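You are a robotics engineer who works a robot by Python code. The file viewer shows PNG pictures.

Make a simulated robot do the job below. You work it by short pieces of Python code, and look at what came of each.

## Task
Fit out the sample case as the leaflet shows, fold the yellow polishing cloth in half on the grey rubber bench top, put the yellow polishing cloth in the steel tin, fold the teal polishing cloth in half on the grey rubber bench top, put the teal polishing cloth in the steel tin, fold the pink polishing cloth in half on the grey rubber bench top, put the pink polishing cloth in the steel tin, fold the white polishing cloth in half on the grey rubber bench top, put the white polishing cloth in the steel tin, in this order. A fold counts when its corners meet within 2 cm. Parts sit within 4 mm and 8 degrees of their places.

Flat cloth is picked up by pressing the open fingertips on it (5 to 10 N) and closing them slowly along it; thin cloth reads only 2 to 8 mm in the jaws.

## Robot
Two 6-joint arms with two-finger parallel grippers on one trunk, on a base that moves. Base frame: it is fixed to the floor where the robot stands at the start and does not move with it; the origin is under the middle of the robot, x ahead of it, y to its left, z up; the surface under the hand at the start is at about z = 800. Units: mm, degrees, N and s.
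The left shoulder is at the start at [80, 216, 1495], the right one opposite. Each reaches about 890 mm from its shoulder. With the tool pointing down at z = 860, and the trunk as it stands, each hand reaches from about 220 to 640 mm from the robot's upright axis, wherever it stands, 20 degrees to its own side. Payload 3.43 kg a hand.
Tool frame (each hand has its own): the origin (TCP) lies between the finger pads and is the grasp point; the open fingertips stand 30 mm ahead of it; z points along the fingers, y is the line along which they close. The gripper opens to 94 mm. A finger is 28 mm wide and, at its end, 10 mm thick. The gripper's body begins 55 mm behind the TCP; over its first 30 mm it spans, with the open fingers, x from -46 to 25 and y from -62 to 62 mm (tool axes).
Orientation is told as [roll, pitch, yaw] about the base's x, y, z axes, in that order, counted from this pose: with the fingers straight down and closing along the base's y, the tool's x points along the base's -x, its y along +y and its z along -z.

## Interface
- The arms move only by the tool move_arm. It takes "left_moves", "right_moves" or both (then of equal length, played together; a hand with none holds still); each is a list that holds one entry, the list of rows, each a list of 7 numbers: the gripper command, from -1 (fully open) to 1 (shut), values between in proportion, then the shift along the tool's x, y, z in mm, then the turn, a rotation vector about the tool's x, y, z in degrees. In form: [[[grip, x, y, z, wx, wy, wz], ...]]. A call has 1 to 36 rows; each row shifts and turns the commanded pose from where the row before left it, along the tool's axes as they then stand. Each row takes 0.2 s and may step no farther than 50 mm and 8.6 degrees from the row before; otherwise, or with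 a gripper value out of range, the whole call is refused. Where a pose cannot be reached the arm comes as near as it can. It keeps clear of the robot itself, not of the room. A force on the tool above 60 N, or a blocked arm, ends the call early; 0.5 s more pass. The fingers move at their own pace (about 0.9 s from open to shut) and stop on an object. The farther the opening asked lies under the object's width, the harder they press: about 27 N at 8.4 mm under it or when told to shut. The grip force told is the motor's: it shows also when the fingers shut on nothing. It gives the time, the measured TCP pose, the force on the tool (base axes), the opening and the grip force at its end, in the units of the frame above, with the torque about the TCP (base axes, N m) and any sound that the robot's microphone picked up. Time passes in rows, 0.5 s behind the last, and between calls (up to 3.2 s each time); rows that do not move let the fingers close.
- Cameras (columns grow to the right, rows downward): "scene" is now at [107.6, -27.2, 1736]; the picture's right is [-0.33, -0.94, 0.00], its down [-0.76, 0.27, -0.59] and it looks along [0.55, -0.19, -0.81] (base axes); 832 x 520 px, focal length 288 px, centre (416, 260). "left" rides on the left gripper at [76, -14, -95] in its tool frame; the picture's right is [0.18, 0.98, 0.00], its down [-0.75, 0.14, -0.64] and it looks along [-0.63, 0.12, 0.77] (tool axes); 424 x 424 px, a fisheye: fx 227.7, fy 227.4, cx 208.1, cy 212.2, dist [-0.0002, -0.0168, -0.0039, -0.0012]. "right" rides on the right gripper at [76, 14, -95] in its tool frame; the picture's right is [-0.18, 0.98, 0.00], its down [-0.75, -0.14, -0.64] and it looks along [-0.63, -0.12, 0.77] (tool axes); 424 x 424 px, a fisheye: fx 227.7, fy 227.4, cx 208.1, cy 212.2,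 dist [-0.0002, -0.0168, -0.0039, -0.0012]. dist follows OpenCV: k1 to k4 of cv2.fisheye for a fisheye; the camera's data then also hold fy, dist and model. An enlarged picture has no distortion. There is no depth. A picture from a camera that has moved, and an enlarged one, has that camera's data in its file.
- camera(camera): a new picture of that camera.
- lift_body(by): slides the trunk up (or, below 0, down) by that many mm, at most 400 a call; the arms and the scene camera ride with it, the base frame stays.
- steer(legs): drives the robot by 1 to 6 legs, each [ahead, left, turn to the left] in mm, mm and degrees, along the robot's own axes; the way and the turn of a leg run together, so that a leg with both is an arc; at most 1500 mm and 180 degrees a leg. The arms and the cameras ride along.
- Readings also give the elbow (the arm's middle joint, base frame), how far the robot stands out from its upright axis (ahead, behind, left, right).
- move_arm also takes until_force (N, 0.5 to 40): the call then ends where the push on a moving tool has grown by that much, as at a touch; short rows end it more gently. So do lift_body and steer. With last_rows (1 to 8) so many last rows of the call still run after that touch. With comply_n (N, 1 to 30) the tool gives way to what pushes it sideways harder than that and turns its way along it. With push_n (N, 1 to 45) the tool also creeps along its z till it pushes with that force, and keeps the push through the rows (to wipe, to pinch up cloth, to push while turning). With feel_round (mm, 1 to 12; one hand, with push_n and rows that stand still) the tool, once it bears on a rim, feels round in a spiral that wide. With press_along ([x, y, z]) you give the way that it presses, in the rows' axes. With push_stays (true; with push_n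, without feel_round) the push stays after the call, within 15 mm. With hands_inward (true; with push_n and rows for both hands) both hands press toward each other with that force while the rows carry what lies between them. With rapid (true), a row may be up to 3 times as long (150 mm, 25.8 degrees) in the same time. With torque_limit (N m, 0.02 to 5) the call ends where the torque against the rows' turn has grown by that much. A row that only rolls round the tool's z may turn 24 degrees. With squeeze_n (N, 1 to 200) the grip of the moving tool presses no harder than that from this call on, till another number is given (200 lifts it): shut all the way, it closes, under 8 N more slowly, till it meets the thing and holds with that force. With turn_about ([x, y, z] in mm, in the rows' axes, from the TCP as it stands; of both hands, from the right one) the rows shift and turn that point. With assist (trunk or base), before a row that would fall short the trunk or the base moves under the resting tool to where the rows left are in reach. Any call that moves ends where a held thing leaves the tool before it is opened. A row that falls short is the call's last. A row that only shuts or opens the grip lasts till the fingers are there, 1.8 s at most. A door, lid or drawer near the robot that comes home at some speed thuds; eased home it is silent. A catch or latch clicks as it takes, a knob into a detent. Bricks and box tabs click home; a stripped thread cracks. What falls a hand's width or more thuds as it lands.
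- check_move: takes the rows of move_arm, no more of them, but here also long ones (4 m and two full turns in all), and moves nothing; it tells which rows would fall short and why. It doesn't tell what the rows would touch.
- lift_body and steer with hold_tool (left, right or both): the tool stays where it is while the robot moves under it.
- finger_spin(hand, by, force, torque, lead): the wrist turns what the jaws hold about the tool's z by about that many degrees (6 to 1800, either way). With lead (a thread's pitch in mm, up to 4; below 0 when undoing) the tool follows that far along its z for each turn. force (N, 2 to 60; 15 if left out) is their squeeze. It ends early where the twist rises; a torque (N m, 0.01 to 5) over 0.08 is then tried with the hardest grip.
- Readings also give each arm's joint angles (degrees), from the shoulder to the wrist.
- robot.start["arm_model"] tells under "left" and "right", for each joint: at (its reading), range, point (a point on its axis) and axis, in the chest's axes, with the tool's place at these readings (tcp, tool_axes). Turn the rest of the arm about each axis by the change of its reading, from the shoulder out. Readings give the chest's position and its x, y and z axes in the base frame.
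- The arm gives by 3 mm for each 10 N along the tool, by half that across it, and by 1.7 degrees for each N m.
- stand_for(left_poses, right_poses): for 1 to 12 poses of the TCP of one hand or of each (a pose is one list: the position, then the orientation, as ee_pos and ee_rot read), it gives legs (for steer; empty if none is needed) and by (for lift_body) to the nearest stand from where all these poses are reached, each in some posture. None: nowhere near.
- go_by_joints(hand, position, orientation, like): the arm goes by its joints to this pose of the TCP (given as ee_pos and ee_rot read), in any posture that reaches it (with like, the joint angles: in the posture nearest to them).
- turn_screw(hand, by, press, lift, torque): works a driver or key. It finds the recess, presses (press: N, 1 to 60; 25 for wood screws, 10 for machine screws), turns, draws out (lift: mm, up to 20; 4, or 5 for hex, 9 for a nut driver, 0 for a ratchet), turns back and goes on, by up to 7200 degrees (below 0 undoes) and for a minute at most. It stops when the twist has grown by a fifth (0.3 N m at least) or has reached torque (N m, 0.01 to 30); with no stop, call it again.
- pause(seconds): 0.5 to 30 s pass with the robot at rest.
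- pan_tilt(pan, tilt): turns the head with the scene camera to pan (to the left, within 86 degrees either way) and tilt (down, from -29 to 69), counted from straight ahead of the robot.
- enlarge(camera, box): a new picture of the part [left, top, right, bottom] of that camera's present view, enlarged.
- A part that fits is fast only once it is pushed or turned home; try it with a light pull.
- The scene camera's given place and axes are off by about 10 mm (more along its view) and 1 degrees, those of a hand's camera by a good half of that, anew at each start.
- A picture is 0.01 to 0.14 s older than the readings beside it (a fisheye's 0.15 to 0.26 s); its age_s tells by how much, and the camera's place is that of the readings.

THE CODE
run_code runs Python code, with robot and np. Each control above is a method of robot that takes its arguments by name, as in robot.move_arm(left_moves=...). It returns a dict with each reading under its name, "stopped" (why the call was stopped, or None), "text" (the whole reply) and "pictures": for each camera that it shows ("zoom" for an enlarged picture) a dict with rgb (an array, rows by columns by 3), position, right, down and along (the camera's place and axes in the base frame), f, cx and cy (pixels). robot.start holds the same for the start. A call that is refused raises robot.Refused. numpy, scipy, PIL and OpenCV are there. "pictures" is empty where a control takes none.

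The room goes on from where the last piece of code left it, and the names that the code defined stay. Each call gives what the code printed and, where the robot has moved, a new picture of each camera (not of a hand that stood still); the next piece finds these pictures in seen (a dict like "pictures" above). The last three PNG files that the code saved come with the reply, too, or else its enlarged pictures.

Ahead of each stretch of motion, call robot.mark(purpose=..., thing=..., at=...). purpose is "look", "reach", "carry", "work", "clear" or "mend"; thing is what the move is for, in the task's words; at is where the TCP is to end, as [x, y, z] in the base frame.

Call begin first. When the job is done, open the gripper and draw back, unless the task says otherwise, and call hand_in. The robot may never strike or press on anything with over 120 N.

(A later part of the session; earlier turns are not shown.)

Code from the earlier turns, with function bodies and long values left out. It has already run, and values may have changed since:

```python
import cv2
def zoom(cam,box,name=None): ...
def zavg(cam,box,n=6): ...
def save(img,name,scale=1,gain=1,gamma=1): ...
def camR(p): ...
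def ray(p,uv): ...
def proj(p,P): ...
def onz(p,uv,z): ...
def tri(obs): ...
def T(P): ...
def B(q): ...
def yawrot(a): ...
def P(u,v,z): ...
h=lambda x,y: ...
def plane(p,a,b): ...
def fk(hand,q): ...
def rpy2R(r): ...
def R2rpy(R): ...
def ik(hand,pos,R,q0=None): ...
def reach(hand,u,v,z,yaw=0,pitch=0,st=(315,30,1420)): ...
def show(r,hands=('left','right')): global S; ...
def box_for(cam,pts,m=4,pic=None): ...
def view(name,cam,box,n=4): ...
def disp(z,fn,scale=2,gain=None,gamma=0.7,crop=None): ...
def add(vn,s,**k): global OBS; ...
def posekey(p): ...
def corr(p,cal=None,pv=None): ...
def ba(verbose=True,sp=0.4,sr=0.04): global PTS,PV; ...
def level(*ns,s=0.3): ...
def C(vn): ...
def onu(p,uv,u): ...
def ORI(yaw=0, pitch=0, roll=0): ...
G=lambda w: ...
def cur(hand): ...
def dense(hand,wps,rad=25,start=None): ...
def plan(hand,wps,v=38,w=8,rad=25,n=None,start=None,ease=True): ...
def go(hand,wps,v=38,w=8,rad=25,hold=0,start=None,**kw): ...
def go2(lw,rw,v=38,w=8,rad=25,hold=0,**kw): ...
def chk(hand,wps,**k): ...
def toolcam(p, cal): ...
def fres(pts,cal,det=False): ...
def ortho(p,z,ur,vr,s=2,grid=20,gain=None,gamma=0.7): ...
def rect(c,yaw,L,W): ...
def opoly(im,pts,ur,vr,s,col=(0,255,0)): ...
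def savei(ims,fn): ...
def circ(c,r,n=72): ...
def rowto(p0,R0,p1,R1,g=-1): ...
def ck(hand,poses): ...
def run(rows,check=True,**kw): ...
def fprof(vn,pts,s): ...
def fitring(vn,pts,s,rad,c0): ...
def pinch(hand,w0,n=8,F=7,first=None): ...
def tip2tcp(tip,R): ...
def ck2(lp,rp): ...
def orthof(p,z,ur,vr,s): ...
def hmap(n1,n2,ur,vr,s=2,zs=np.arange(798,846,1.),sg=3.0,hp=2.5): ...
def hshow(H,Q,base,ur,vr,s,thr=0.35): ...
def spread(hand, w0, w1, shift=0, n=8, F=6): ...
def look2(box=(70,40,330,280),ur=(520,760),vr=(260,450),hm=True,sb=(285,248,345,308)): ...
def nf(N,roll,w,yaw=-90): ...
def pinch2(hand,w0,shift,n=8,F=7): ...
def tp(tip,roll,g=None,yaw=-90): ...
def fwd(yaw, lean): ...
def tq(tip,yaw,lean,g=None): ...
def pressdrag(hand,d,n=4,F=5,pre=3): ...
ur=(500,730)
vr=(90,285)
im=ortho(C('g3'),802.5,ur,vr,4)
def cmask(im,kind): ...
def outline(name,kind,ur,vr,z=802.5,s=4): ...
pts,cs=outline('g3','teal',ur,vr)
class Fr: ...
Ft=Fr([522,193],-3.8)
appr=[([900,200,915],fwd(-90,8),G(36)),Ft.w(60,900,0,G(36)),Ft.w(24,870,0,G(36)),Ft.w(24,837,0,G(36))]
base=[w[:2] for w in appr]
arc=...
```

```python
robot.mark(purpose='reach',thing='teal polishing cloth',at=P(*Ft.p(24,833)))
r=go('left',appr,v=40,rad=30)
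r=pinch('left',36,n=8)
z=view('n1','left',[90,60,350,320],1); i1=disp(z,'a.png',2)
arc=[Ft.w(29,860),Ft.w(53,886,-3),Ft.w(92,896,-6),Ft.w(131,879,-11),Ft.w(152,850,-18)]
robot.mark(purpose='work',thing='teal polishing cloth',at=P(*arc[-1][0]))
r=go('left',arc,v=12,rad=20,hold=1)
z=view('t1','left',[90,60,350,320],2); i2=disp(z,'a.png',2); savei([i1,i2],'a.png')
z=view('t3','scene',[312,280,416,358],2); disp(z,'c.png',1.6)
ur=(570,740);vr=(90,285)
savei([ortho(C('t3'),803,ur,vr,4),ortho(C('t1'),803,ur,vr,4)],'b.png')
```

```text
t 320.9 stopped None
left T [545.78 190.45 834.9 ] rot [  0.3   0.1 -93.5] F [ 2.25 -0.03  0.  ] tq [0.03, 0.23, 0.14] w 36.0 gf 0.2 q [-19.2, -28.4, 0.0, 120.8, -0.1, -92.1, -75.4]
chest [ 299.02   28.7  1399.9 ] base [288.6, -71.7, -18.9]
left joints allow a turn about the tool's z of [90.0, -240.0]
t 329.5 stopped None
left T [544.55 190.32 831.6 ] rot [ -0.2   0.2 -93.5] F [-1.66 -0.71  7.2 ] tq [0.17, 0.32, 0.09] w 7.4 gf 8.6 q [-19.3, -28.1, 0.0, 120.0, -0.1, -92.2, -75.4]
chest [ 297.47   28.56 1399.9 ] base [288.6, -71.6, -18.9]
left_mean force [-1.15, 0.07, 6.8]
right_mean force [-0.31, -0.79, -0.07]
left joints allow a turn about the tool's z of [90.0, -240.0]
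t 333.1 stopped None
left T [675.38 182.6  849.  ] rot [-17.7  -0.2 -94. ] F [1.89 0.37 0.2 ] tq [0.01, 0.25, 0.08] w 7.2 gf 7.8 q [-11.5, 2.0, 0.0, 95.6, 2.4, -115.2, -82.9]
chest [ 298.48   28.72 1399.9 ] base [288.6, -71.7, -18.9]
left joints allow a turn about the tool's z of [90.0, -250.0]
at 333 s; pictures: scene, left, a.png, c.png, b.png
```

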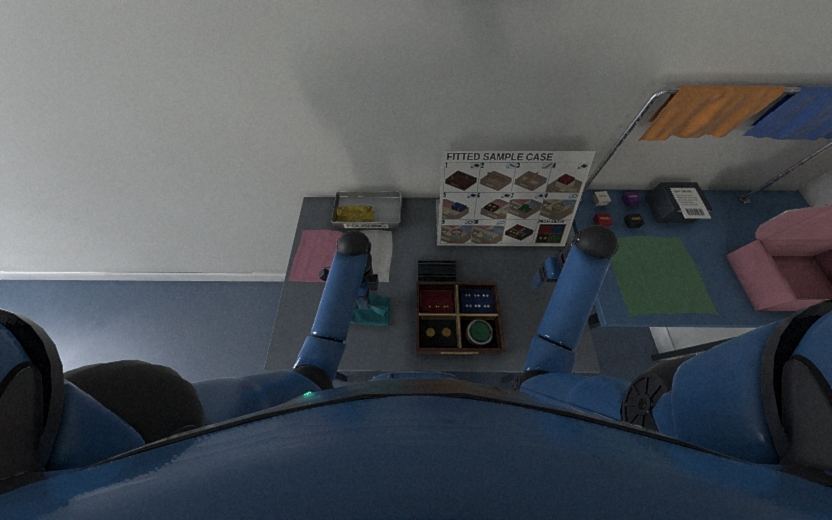

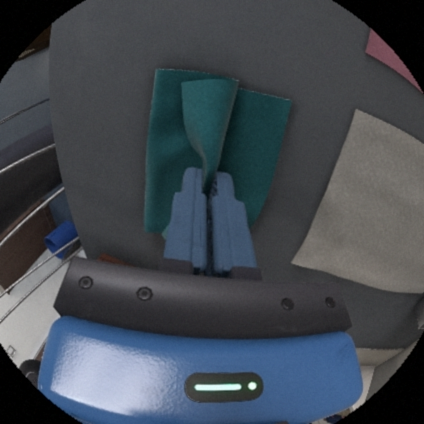

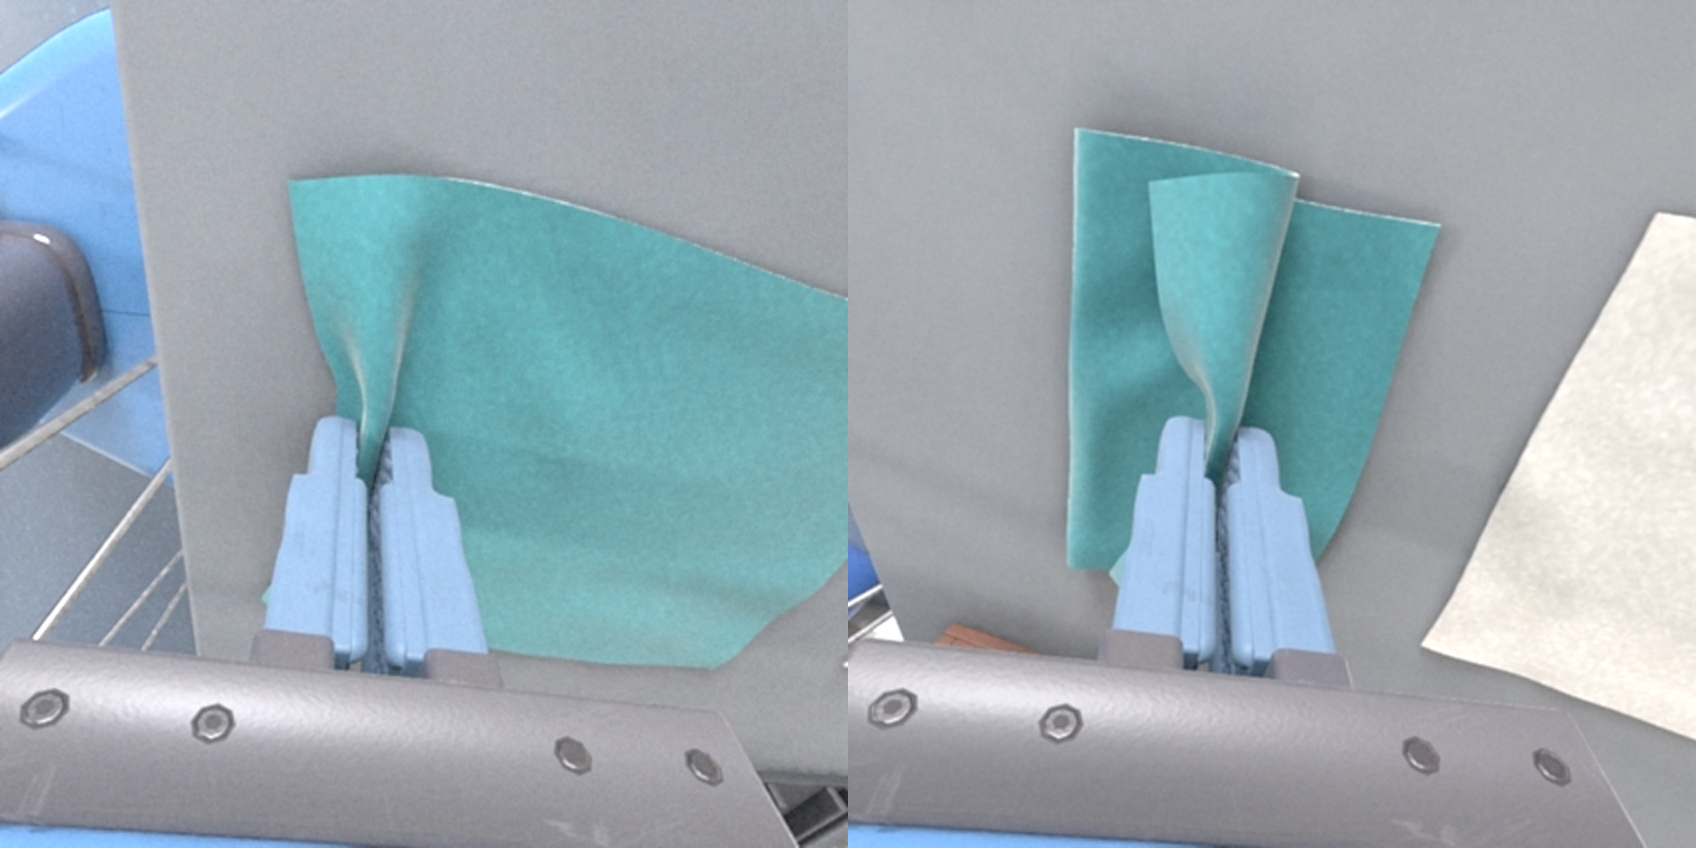

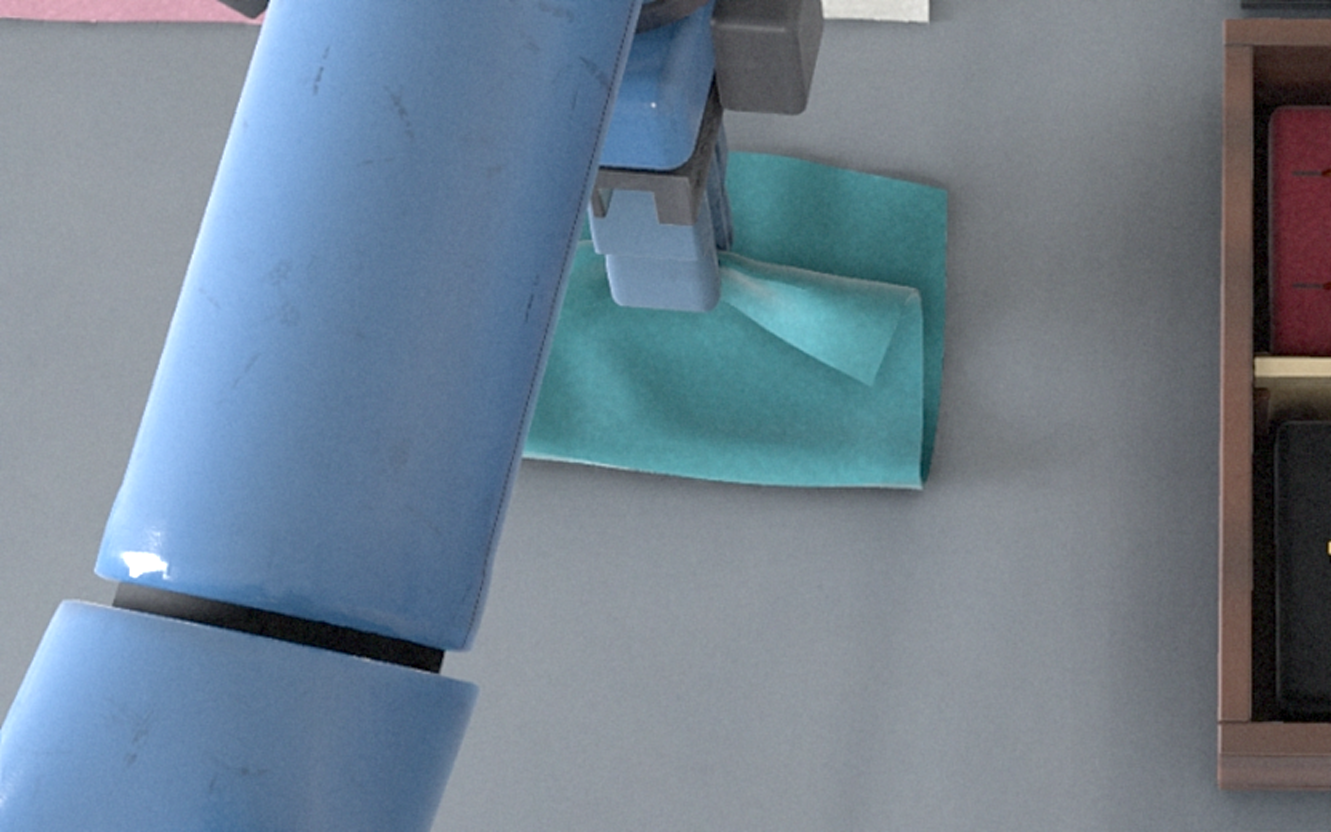

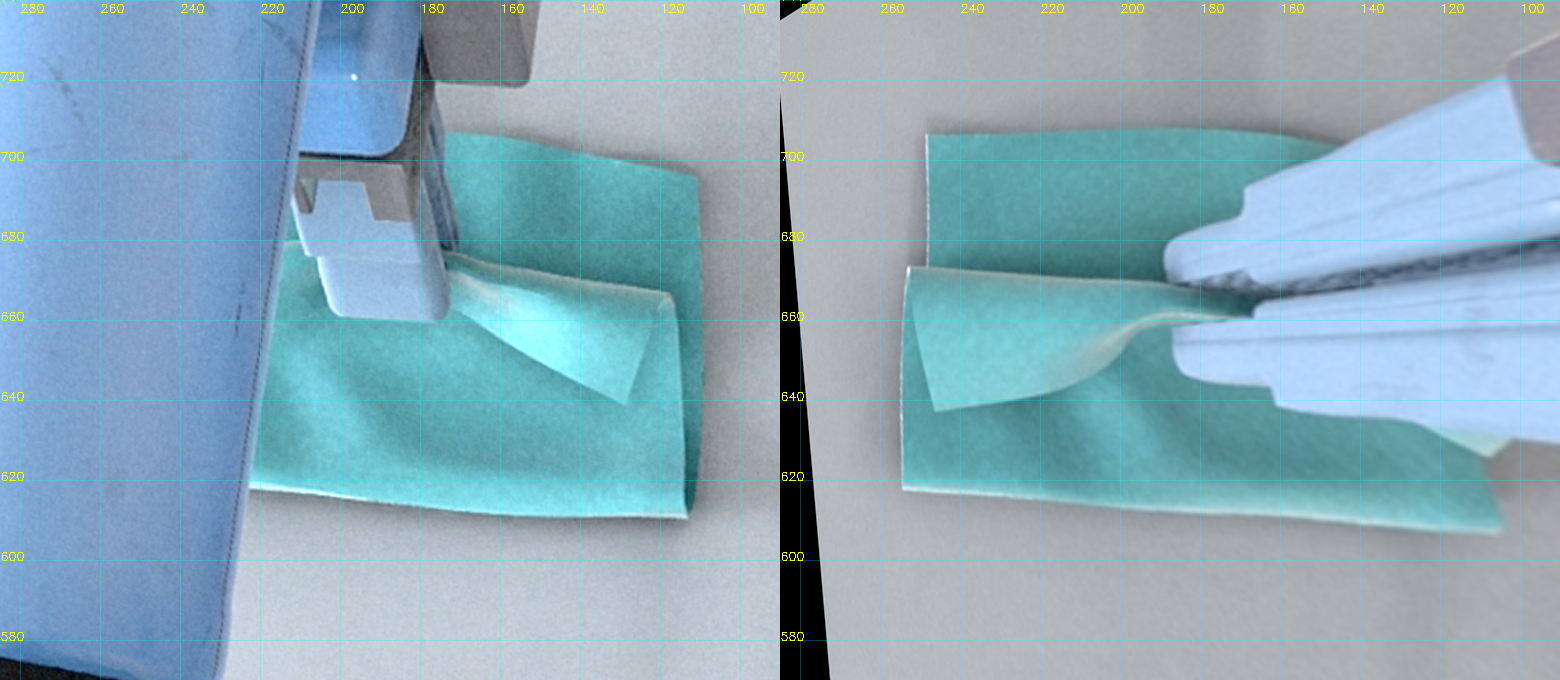

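```python
rows=plan('left',[Ft.w(153,851,-13,G(42))],v=10)+[[G(42),0,0,0,0,0,0]]*3
r=run({'left':rows})
z=view('t1','left',[90,60,350,320],1); i1=disp(z,'a.png',2)
```

```text
t 334.4 stopped None
left T [673.82 182.78 851.3 ] rot [-12.8   0.2 -93.9] F [2.01 0.62 1.3 ] tq [-0.07, 0.14, 0.03] w 42.2 gf 0.1 q [-12.1, -0.8, 0.0, 100.0, 1.5, -111.9, -82.5]
chest [ 298.35   28.78 1399.9 ] base [288.6, -71.7, -18.9]
left_mean force [2.07, -0.28, 1.54]
right_mean force [-0.81, -1.5, -0.57]
left joints allow a turn about the tool's z of [90.0, -250.0]
at 335 s; pictures: scene, left, a.png
```

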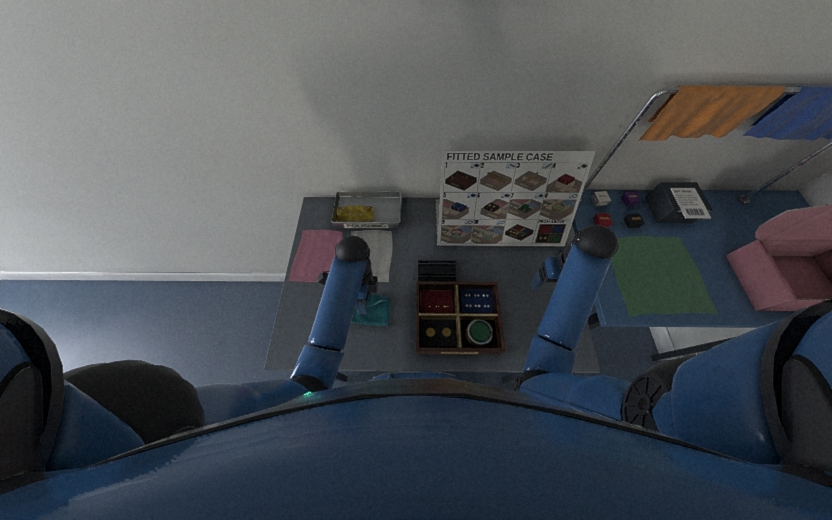

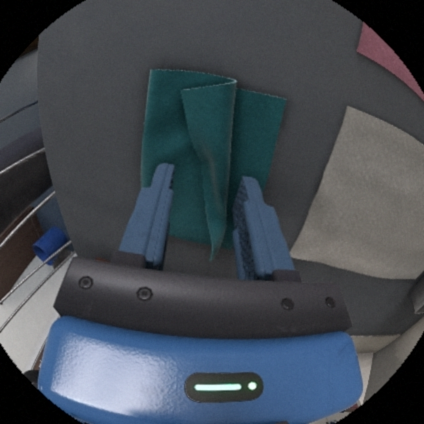

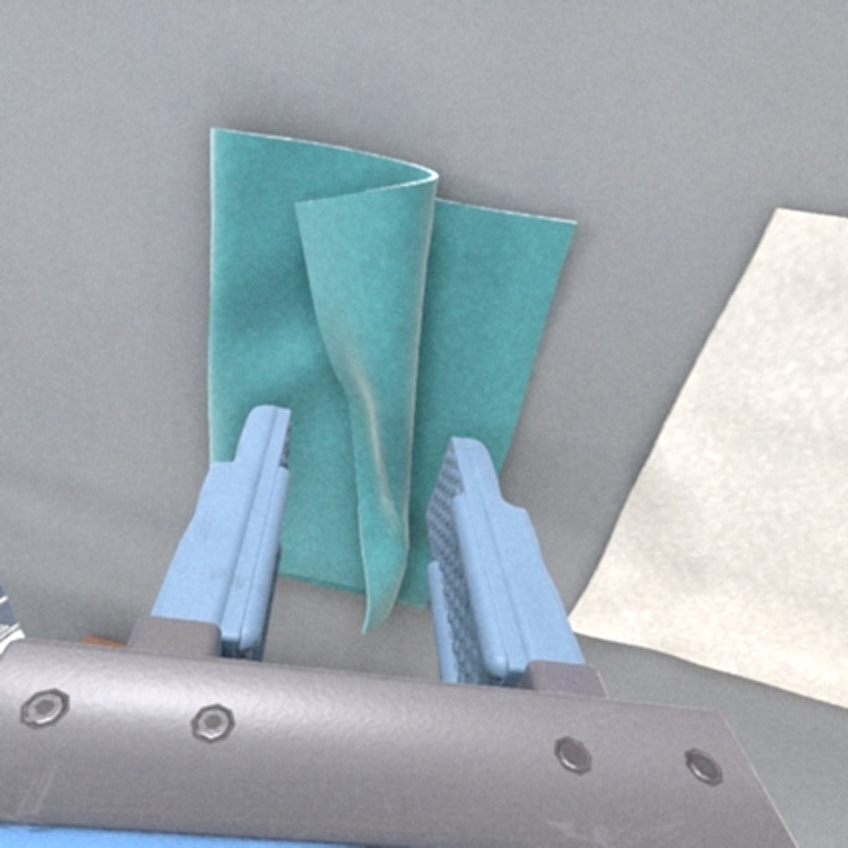

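```python
z=view('t1','left',[110,50,330,280],3); i1=disp(z,'a.png',2)
z=view('t3','scene',[345,285,401,335],3); disp(z,'c.png',1.6)
```

```text
at 335 s; pictures: a.png, c.png
```

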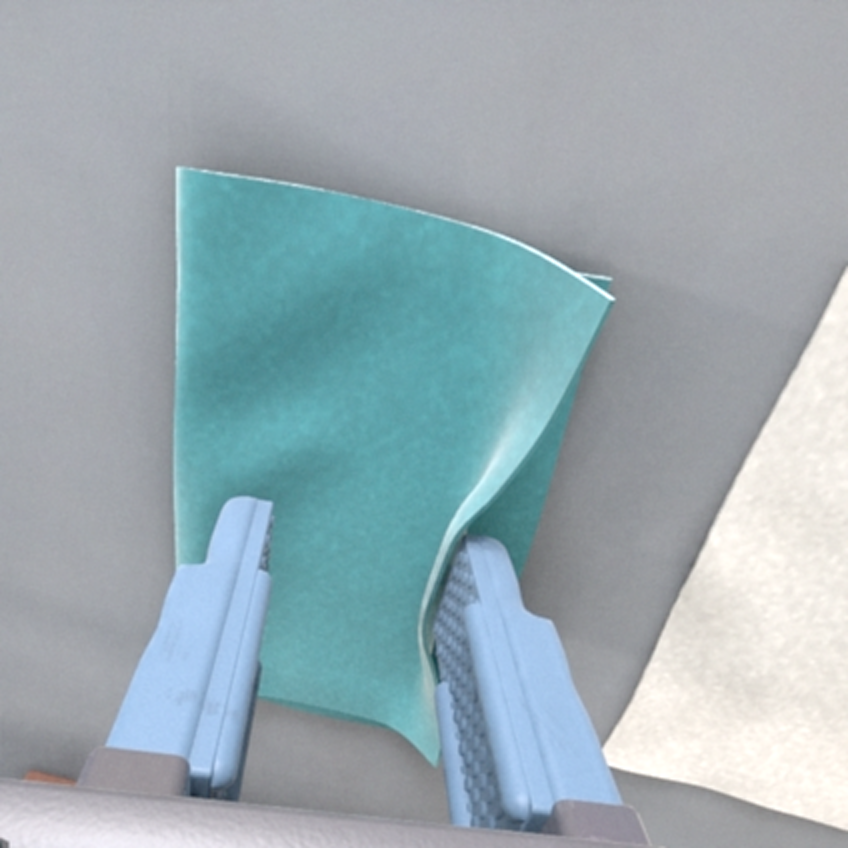

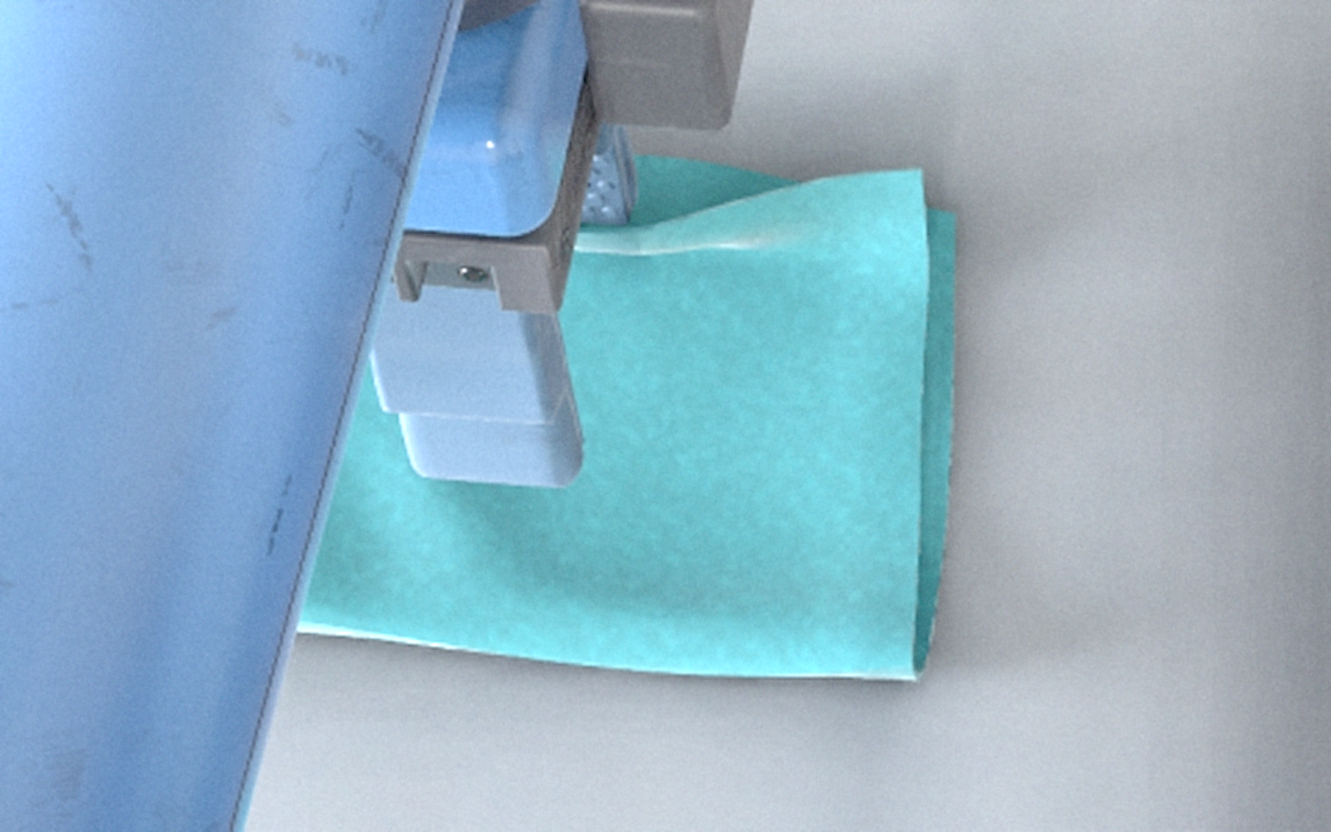

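```python
robot.mark(purpose='clear',thing='teal polishing cloth',at=P(*Ft.p(100,895)))
r=go('left',[Ft.w(168,882,-7),Ft.w(140,902,-2,G(38)),Ft.w(100,892,3,G(32))],v=20,rad=20,hold=4)
z=view('t1','left',[130,60,350,280],3); i1=disp(z,'a.png',2)
z=view('t3','scene',[328,283,404,333],3); disp(z,'c.png',1.6)
savei([ortho(C('t3'),804,ur,vr,4),ortho(C('t1'),804,ur,vr,4)],'b.png')
```

```text
t 337.3 stopped None
left T [621.97 186.37 892.2 ] rot [  3.1  -0.2 -93.5] F [ 1.36 -1.1  -0.5 ] tq [0.25, 0.03, 0.16] w 33.2 gf 0.1 q [-15.0, -17.1, 0.0, 123.5, -0.4, -103.3, -79.8]
chest [ 298.35   28.78 1399.9 ] base [288.6, -71.7, -18.9]
left_mean force [1.13, -1.37, -0.4]
right_mean force [-0.97, -1.39, -0.25]
left joints allow a turn about the tool's z of [90.0, -250.0]
at 337 s; pictures: scene, left, a.png, c.png, b.png
```

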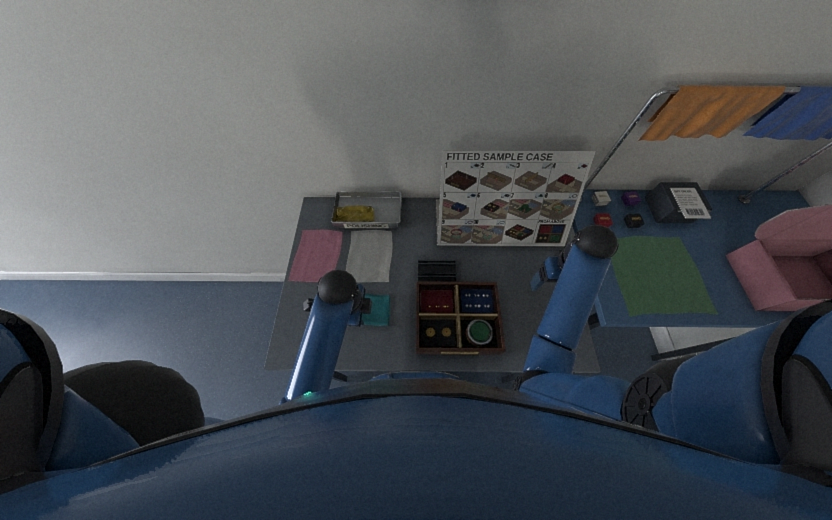

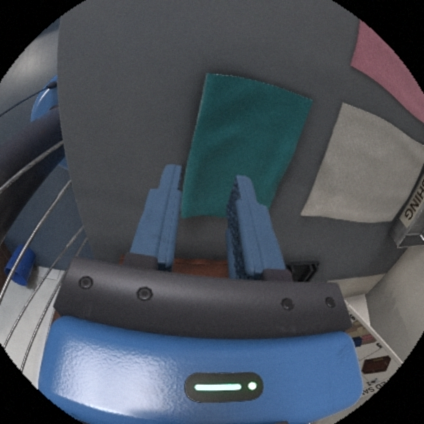

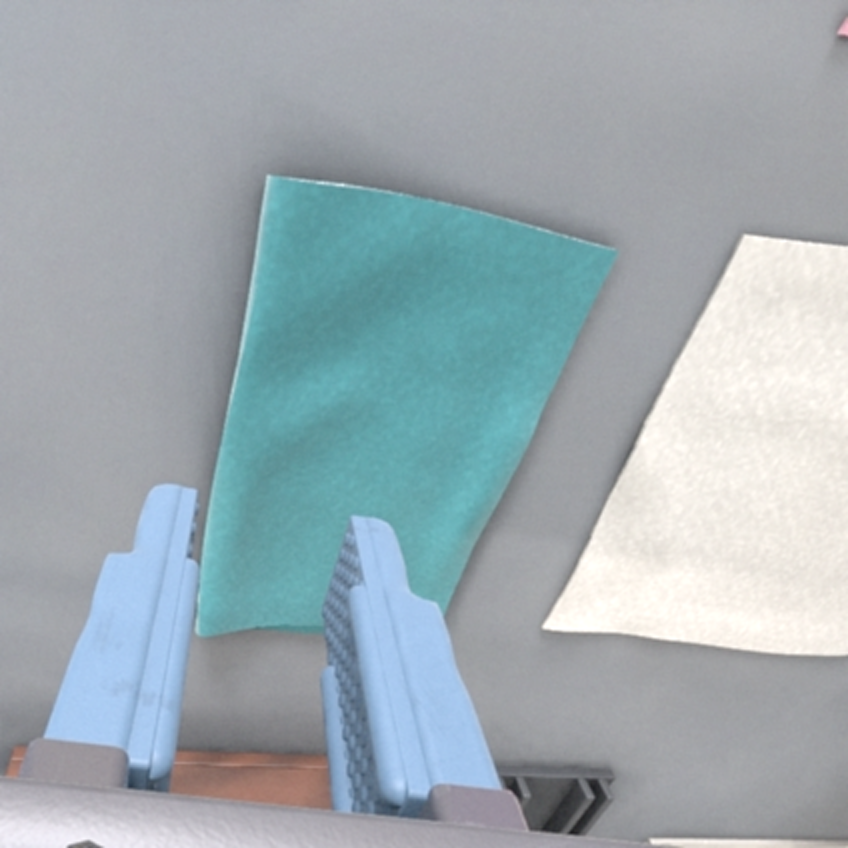

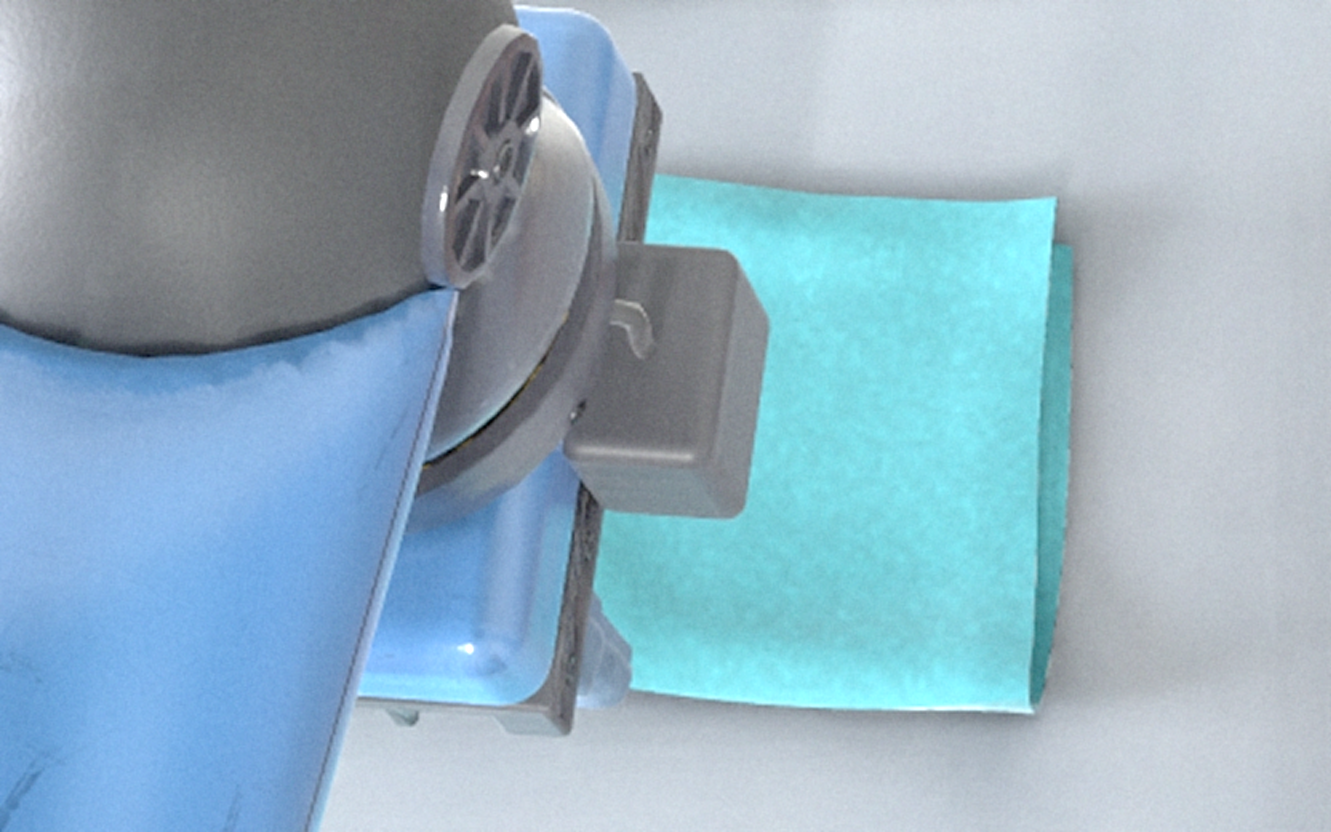

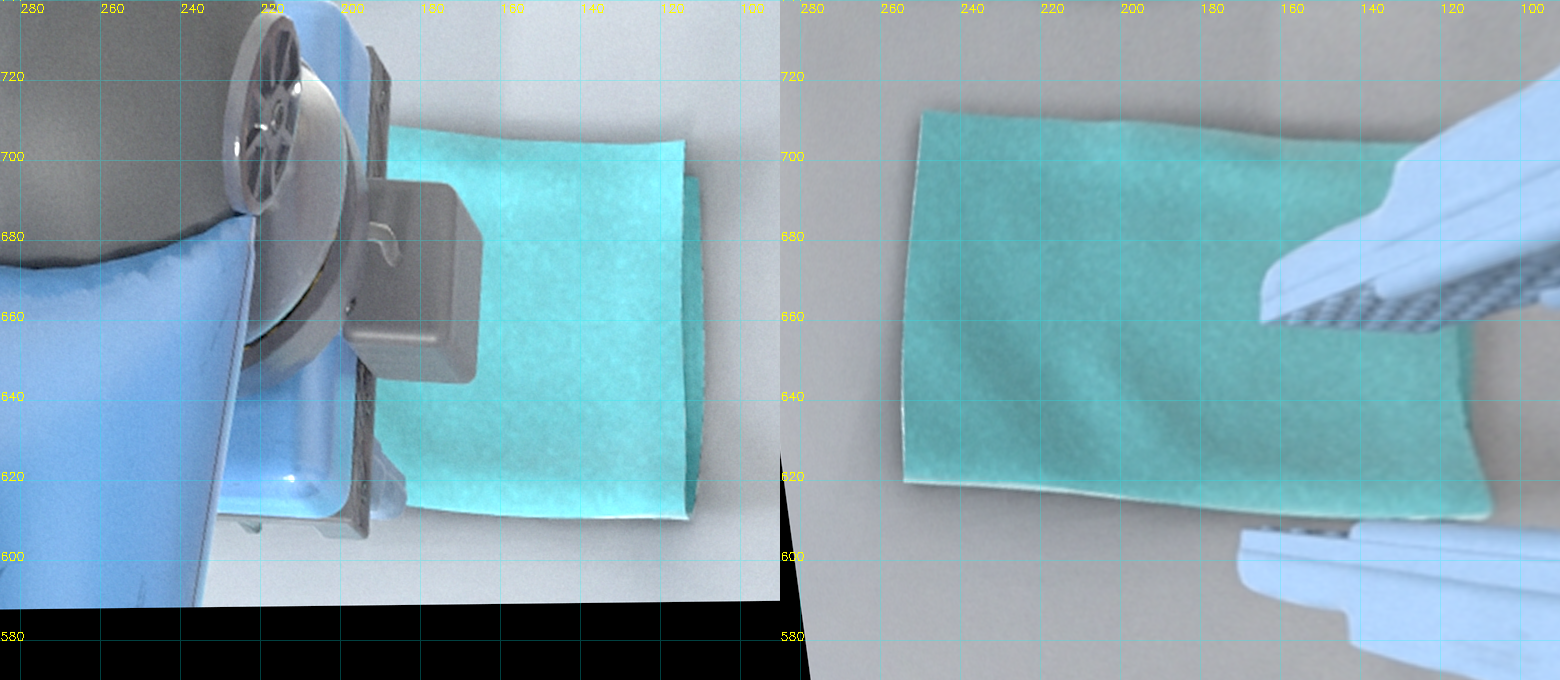

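```python
Rk=ORI(-90+Ft.ang,0,4)
t=tip2tcp([622.5,184,809],Rk)
robot.mark(purpose='reach',thing='teal polishing cloth',at=P(*t))
r=go('left',[(t+[0,0,22],Rk,G(32)),(t,Rk,G(32))],v=18,rad=10)
r=pinch2('left',32,8)
z=view('n1','left',[110,50,340,280],1); i1=disp(z,'a.png',2)
robot.mark(purpose='carry',thing='teal polishing cloth',at=P(680,178,935))
r=go('left',[([636,183,862],ORI(-93,0,6),None),([660,181,915],ORI(-92,0,12),None),([690,178,945],ORI(-90,0,18),None)],v=15,rad=15,hold=3)
z=view('t1','left',[110,50,340,280],2); i2=disp(z,'a.png',2); savei([i1,i2],'a.png')
z=view('t3','scene',[328,263,404,323],2); disp(z,'c.png',1.6)
```

```text
t 338.6 stopped None
left T [619.97 184.25 838.7 ] rot [  4.   0. -94.] F [ 1.22 -0.73  0.4 ] tq [0.31, 0.09, 0.16] w 33.2 gf 0.0 q [-15.8, -18.6, 0.0, 115.0, -0.7, -92.5, -79.4]
chest [ 298.35   28.78 1399.9 ] base [288.6, -71.7, -18.9]
left joints allow a turn about the tool's z of [90.0, -250.0]
t 341.2 stopped None
left T [627.65 183.33 831.6 ] rot [  3.8   0.  -94. ] F [-2.49 -0.16  7.7 ] tq [0.26, -0.02, 0.09] w 2.9 gf 8.6 q [-15.5, -17.1, 0.0, 112.5, -0.7, -91.7, -79.7]
chest [ 297.38   28.53 1399.9 ] base [288.5, -71.6, -18.9]
left joints allow a turn about the tool's z of [90.0, -250.0]
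t 343.9 stopped None
left T [691.6  178.08 941.4 ] rot [ 18.3   0.3 -90. ] F [ 1.3  -1.23 -1.1 ] tq [0.13, -0.1, -0.1] w 2.8 gf 7.9 q [-16.3, -12.4, 0.0, 126.9, -5.0, -96.9, -76.2]
chest [ 298.44   28.81 1399.9 ] base [288.6, -71.7, -18.9]
left_mean force [0.42, -1.47, -1.37]
right_mean force [-0.91, -1.92, -0.41]
left joints allow a turn about the tool's z of [90.0, -240.0]
at 345 s; pictures: scene, left, a.png, c.png
```

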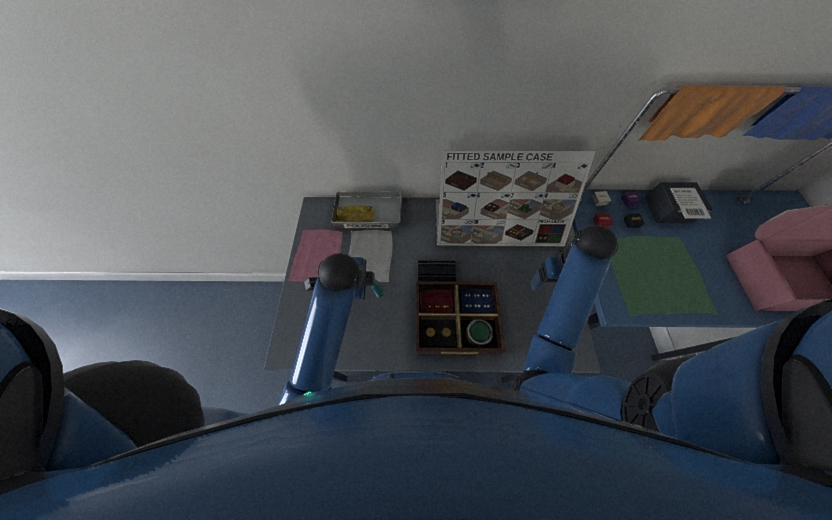

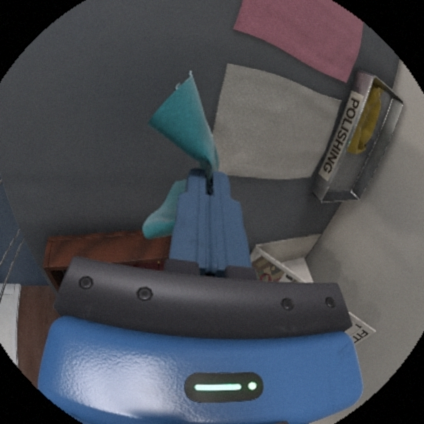

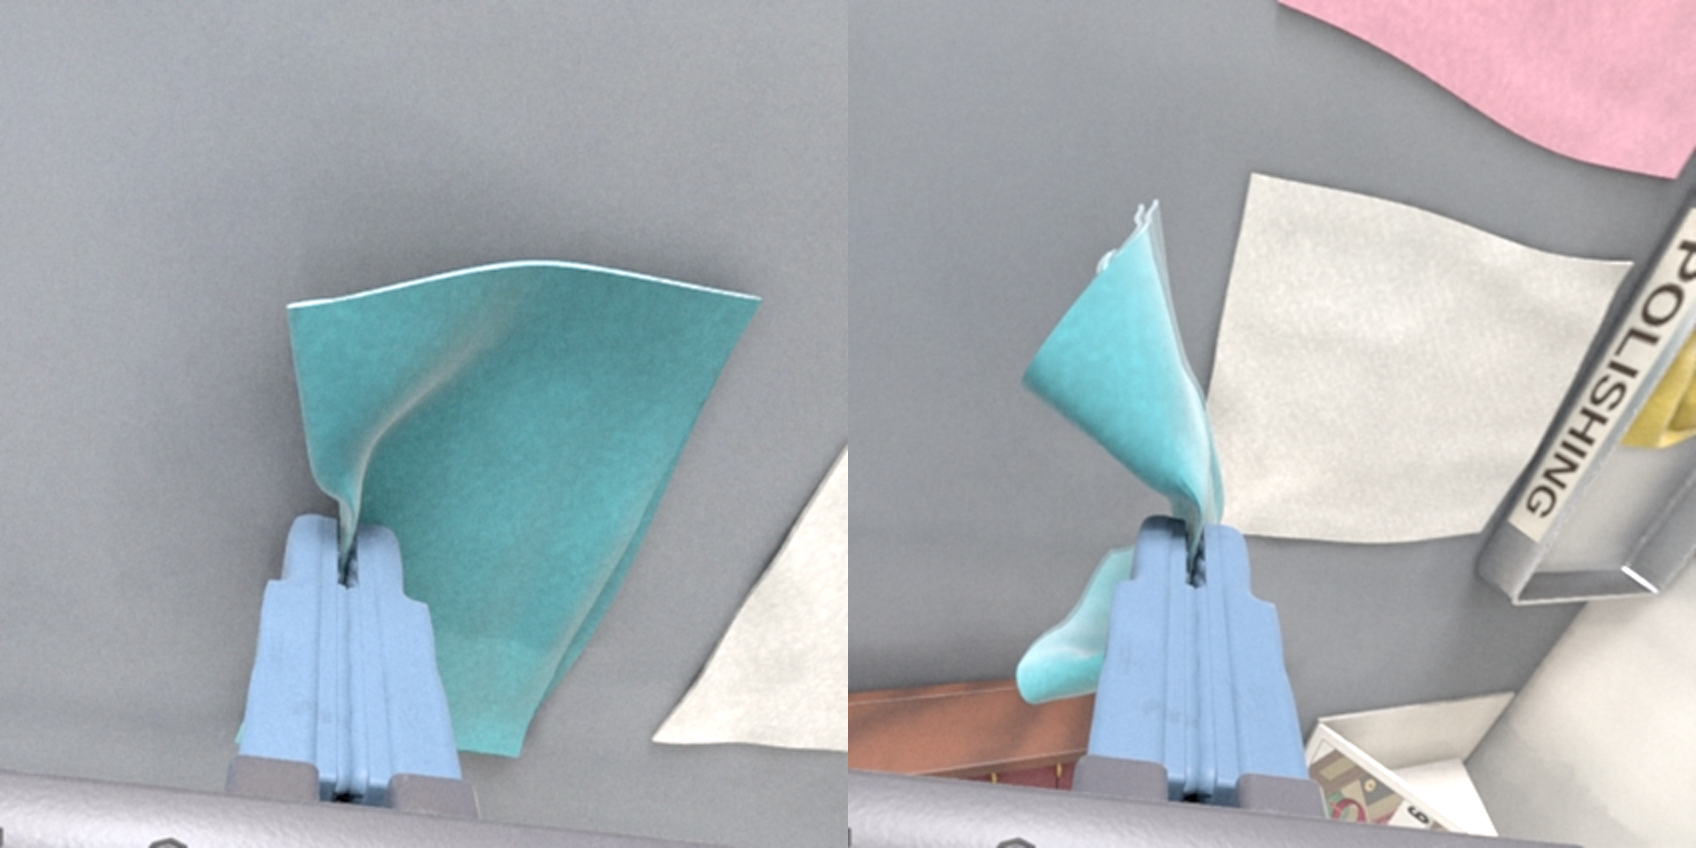

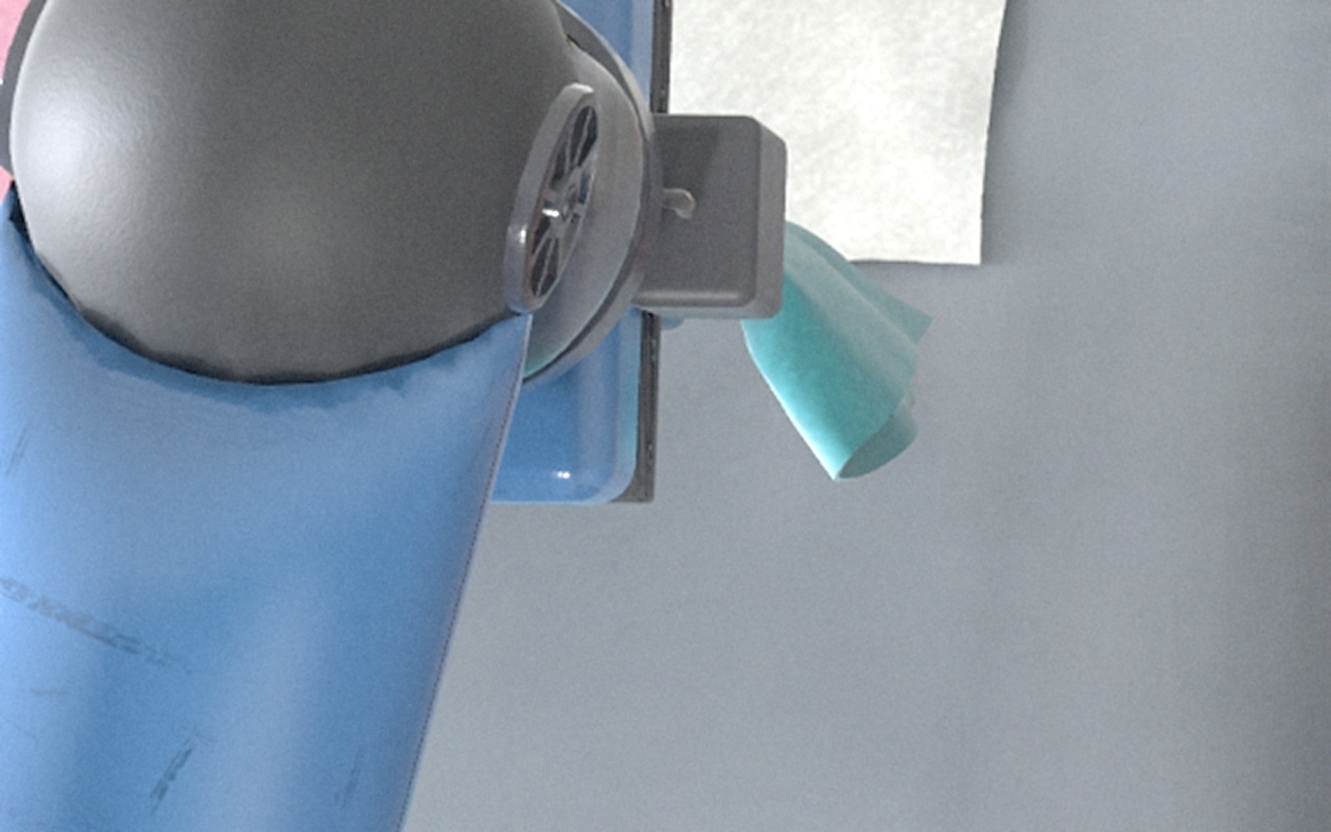

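```python
z=view('t1','left',[130,55,260,185],3); i2=disp(z,'a.png',2)
z=view('t3','scene',[360,272,396,304],4); disp(z,'c.png',1.6)
```

```text
at 345 s; pictures: a.png, c.png
```

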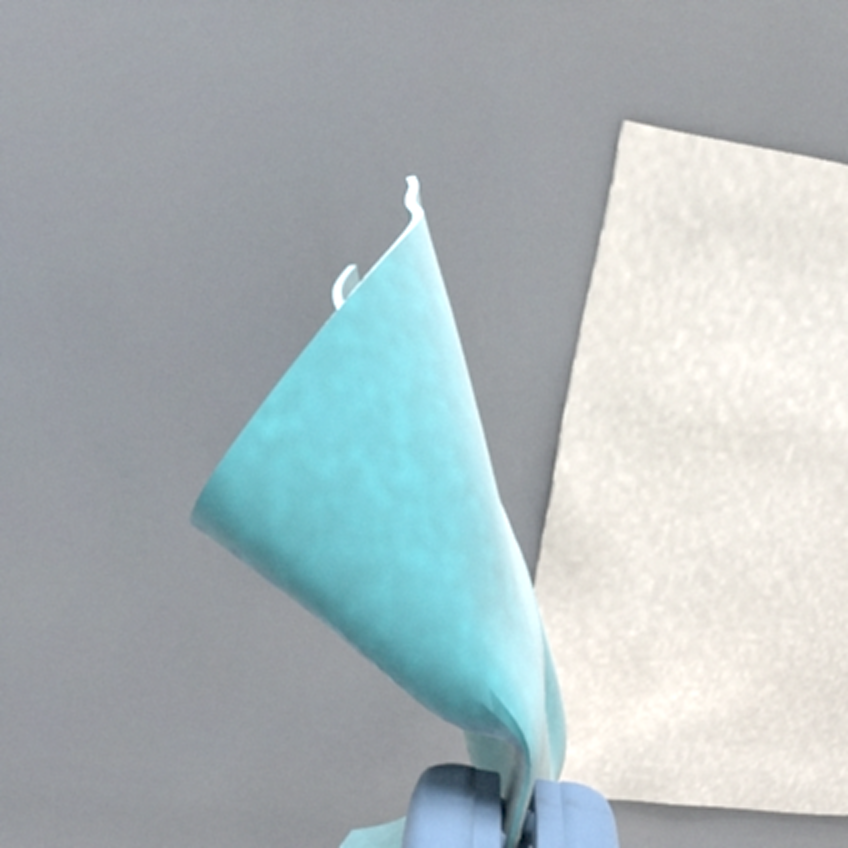

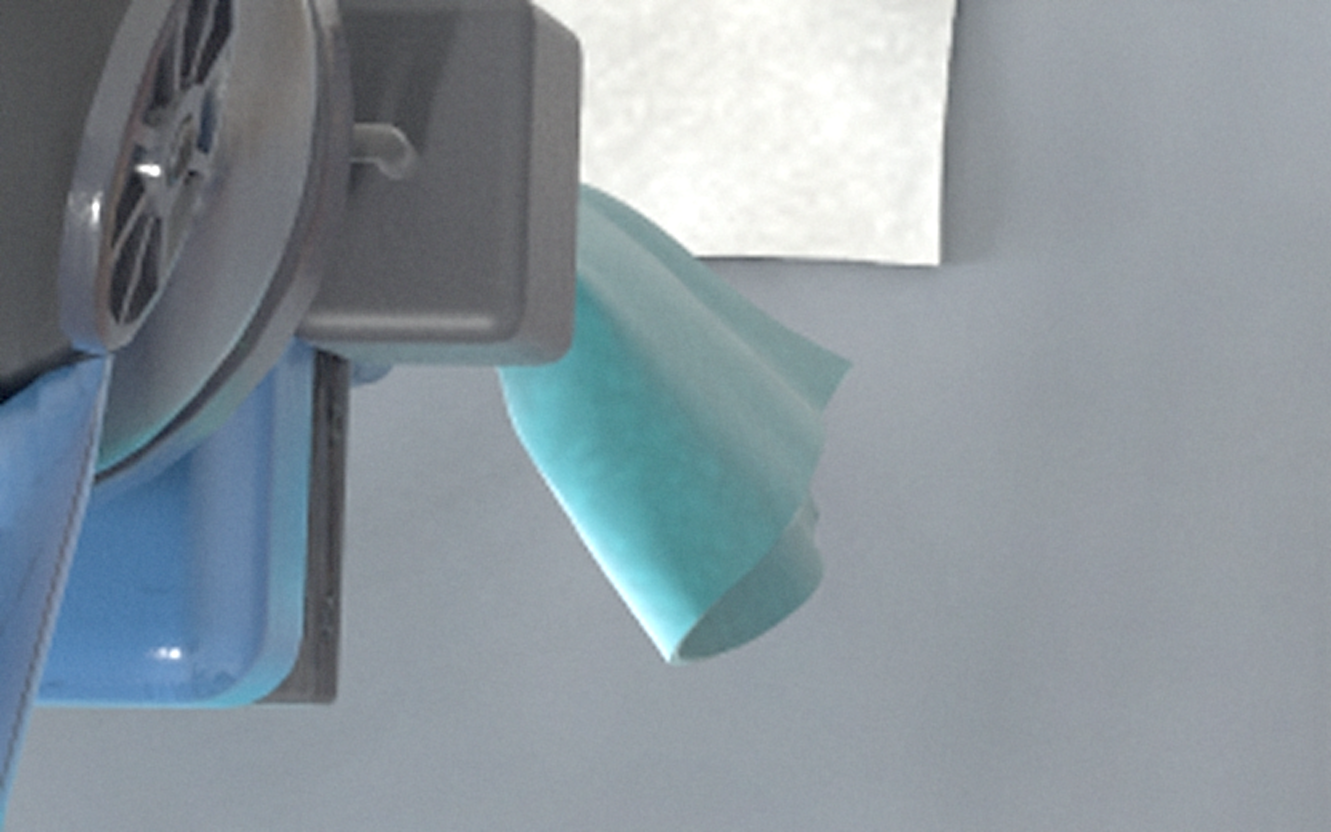

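```python
c1,c3=C('t1'),C('t3'); p,R=cur('left'); tip=T(p+R@np.array([0,0,30.])); print('tip',tip.round(1))
for nm,c,uv in [('top+V',c1,np.array((411,177))/2),('bot+V',c1,np.array((354,266))/2),('ear+V',c1,np.array((193,518))/2),('top-V',c3,np.array((851,364))/1.6),('bot-V',c3,np.array((818,520))/1.6),('ear-V',c3,np.array((675,663))/1.6)]:
    print(nm,[((T(onz(c,uv,zz))-tip).round(0).tolist(),round(float(np.linalg.norm(T(onz(c,uv,zz))-tip)))) for zz in ((825,835,845) if 'ear' not in nm else (890,905,920))])
```

```text
tip [701.  178.2 912.9]
top+V [([2.0, 66.0, -88.0], 110), ([-1.0, 67.0, -78.0], 103), ([-3.0, 67.0, -68.0], 96)]
bot+V [([-5.0, 53.0, -88.0], 103), ([-8.0, 55.0, -78.0], 95), ([-10.0, 56.0, -68.0], 89)]
ear+V [([-37.0, 34.0, -23.0], 55), ([-39.0, 39.0, -8.0], 56), ([-40.0, 45.0, 7.0], 60)]
top-V [([24.0, -52.0, -88.0], 105), ([20.0, -53.0, -78.0], 97), ([16.0, -55.0, -68.0], 89)]
bot-V [([5.0, -50.0, -88.0], 101), ([1.0, -51.0, -78.0], 93), ([-3.0, -52.0, -68.0], 86)]
ear-V [([-36.0, -43.0, -23.0], 61), ([-41.0, -45.0, -8.0], 62), ([-46.0, -47.0, 7.0], 67)]
at 345 s; pictures: none, as the robot has not moved
```

```python
wp1=[tq([850,172,940],-90,22),tq([990,168,942],-90,28),tq([1057,168,928],-90,32),tq([1057,168,897],-90,32)]
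wp2=[tq([1044,168,872],-90,28),tq([1016,168,846],-90,21),tq([993,168,825],-90,14)]
print(ck('left',[w[:2] for w in wp1+wp2]))
robot.mark(purpose='carry',thing='teal polishing cloth',at=P(*wp2[-1][0]))
r=go('left',wp1,v=28,rad=25)
z=view('n1','left',[100,50,320,270],1); i1=disp(z,'a.png',2)
r=go('left',wp2,v=11,rad=20,hold=1)
z=view('t1','left',[110,30,370,290],2); i2=disp(z,'a.png',2)
savei([i1,i2],'a.png')
z=view('t3','scene',[330,185,410,241],3); disp(z,'c.png',1.6)
ur=(930,1090);vr=(80,270)
savei([ortho(C('t3'),809,ur,vr,4),ortho(C('t1'),809,ur,vr,4)],'b.png')
```

```text
every row is in reach
t 348.2 stopped None
left T [1040.55  168.13  921.2 ] rot [ 31.7  -0.2 -89.8] F [ 1.75 -0.43 -0.2 ] tq [0.33, 0.05, 0.06] w 2.8 gf 8.0 q [-9.0, 36.7, 0.0, 53.5, -4.8, -58.8, -80.5]
chest [ 298.35   28.78 1399.9 ] base [288.6, -71.6, -18.9]
left joints allow a turn about the tool's z of [90.0, -250.0]
t 350.7 stopped None
left T [986.32 168.29 853.8 ] rot [ 14.1  -0.1 -90.3] F [ 1.32 -0.69 -1.3 ] tq [0.18, -0.03, -0.02] w 2.7 gf 8.3 q [-8.9, 40.0, 0.0, 39.6, -1.9, -65.6, -81.9]
chest [ 298.7    28.69 1399.9 ] base [288.6, -71.7, -18.9]
left joints allow a turn about the tool's z of [90.0, -250.0]
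at 351 s; pictures: scene, left, a.png, c.png, b.png
```

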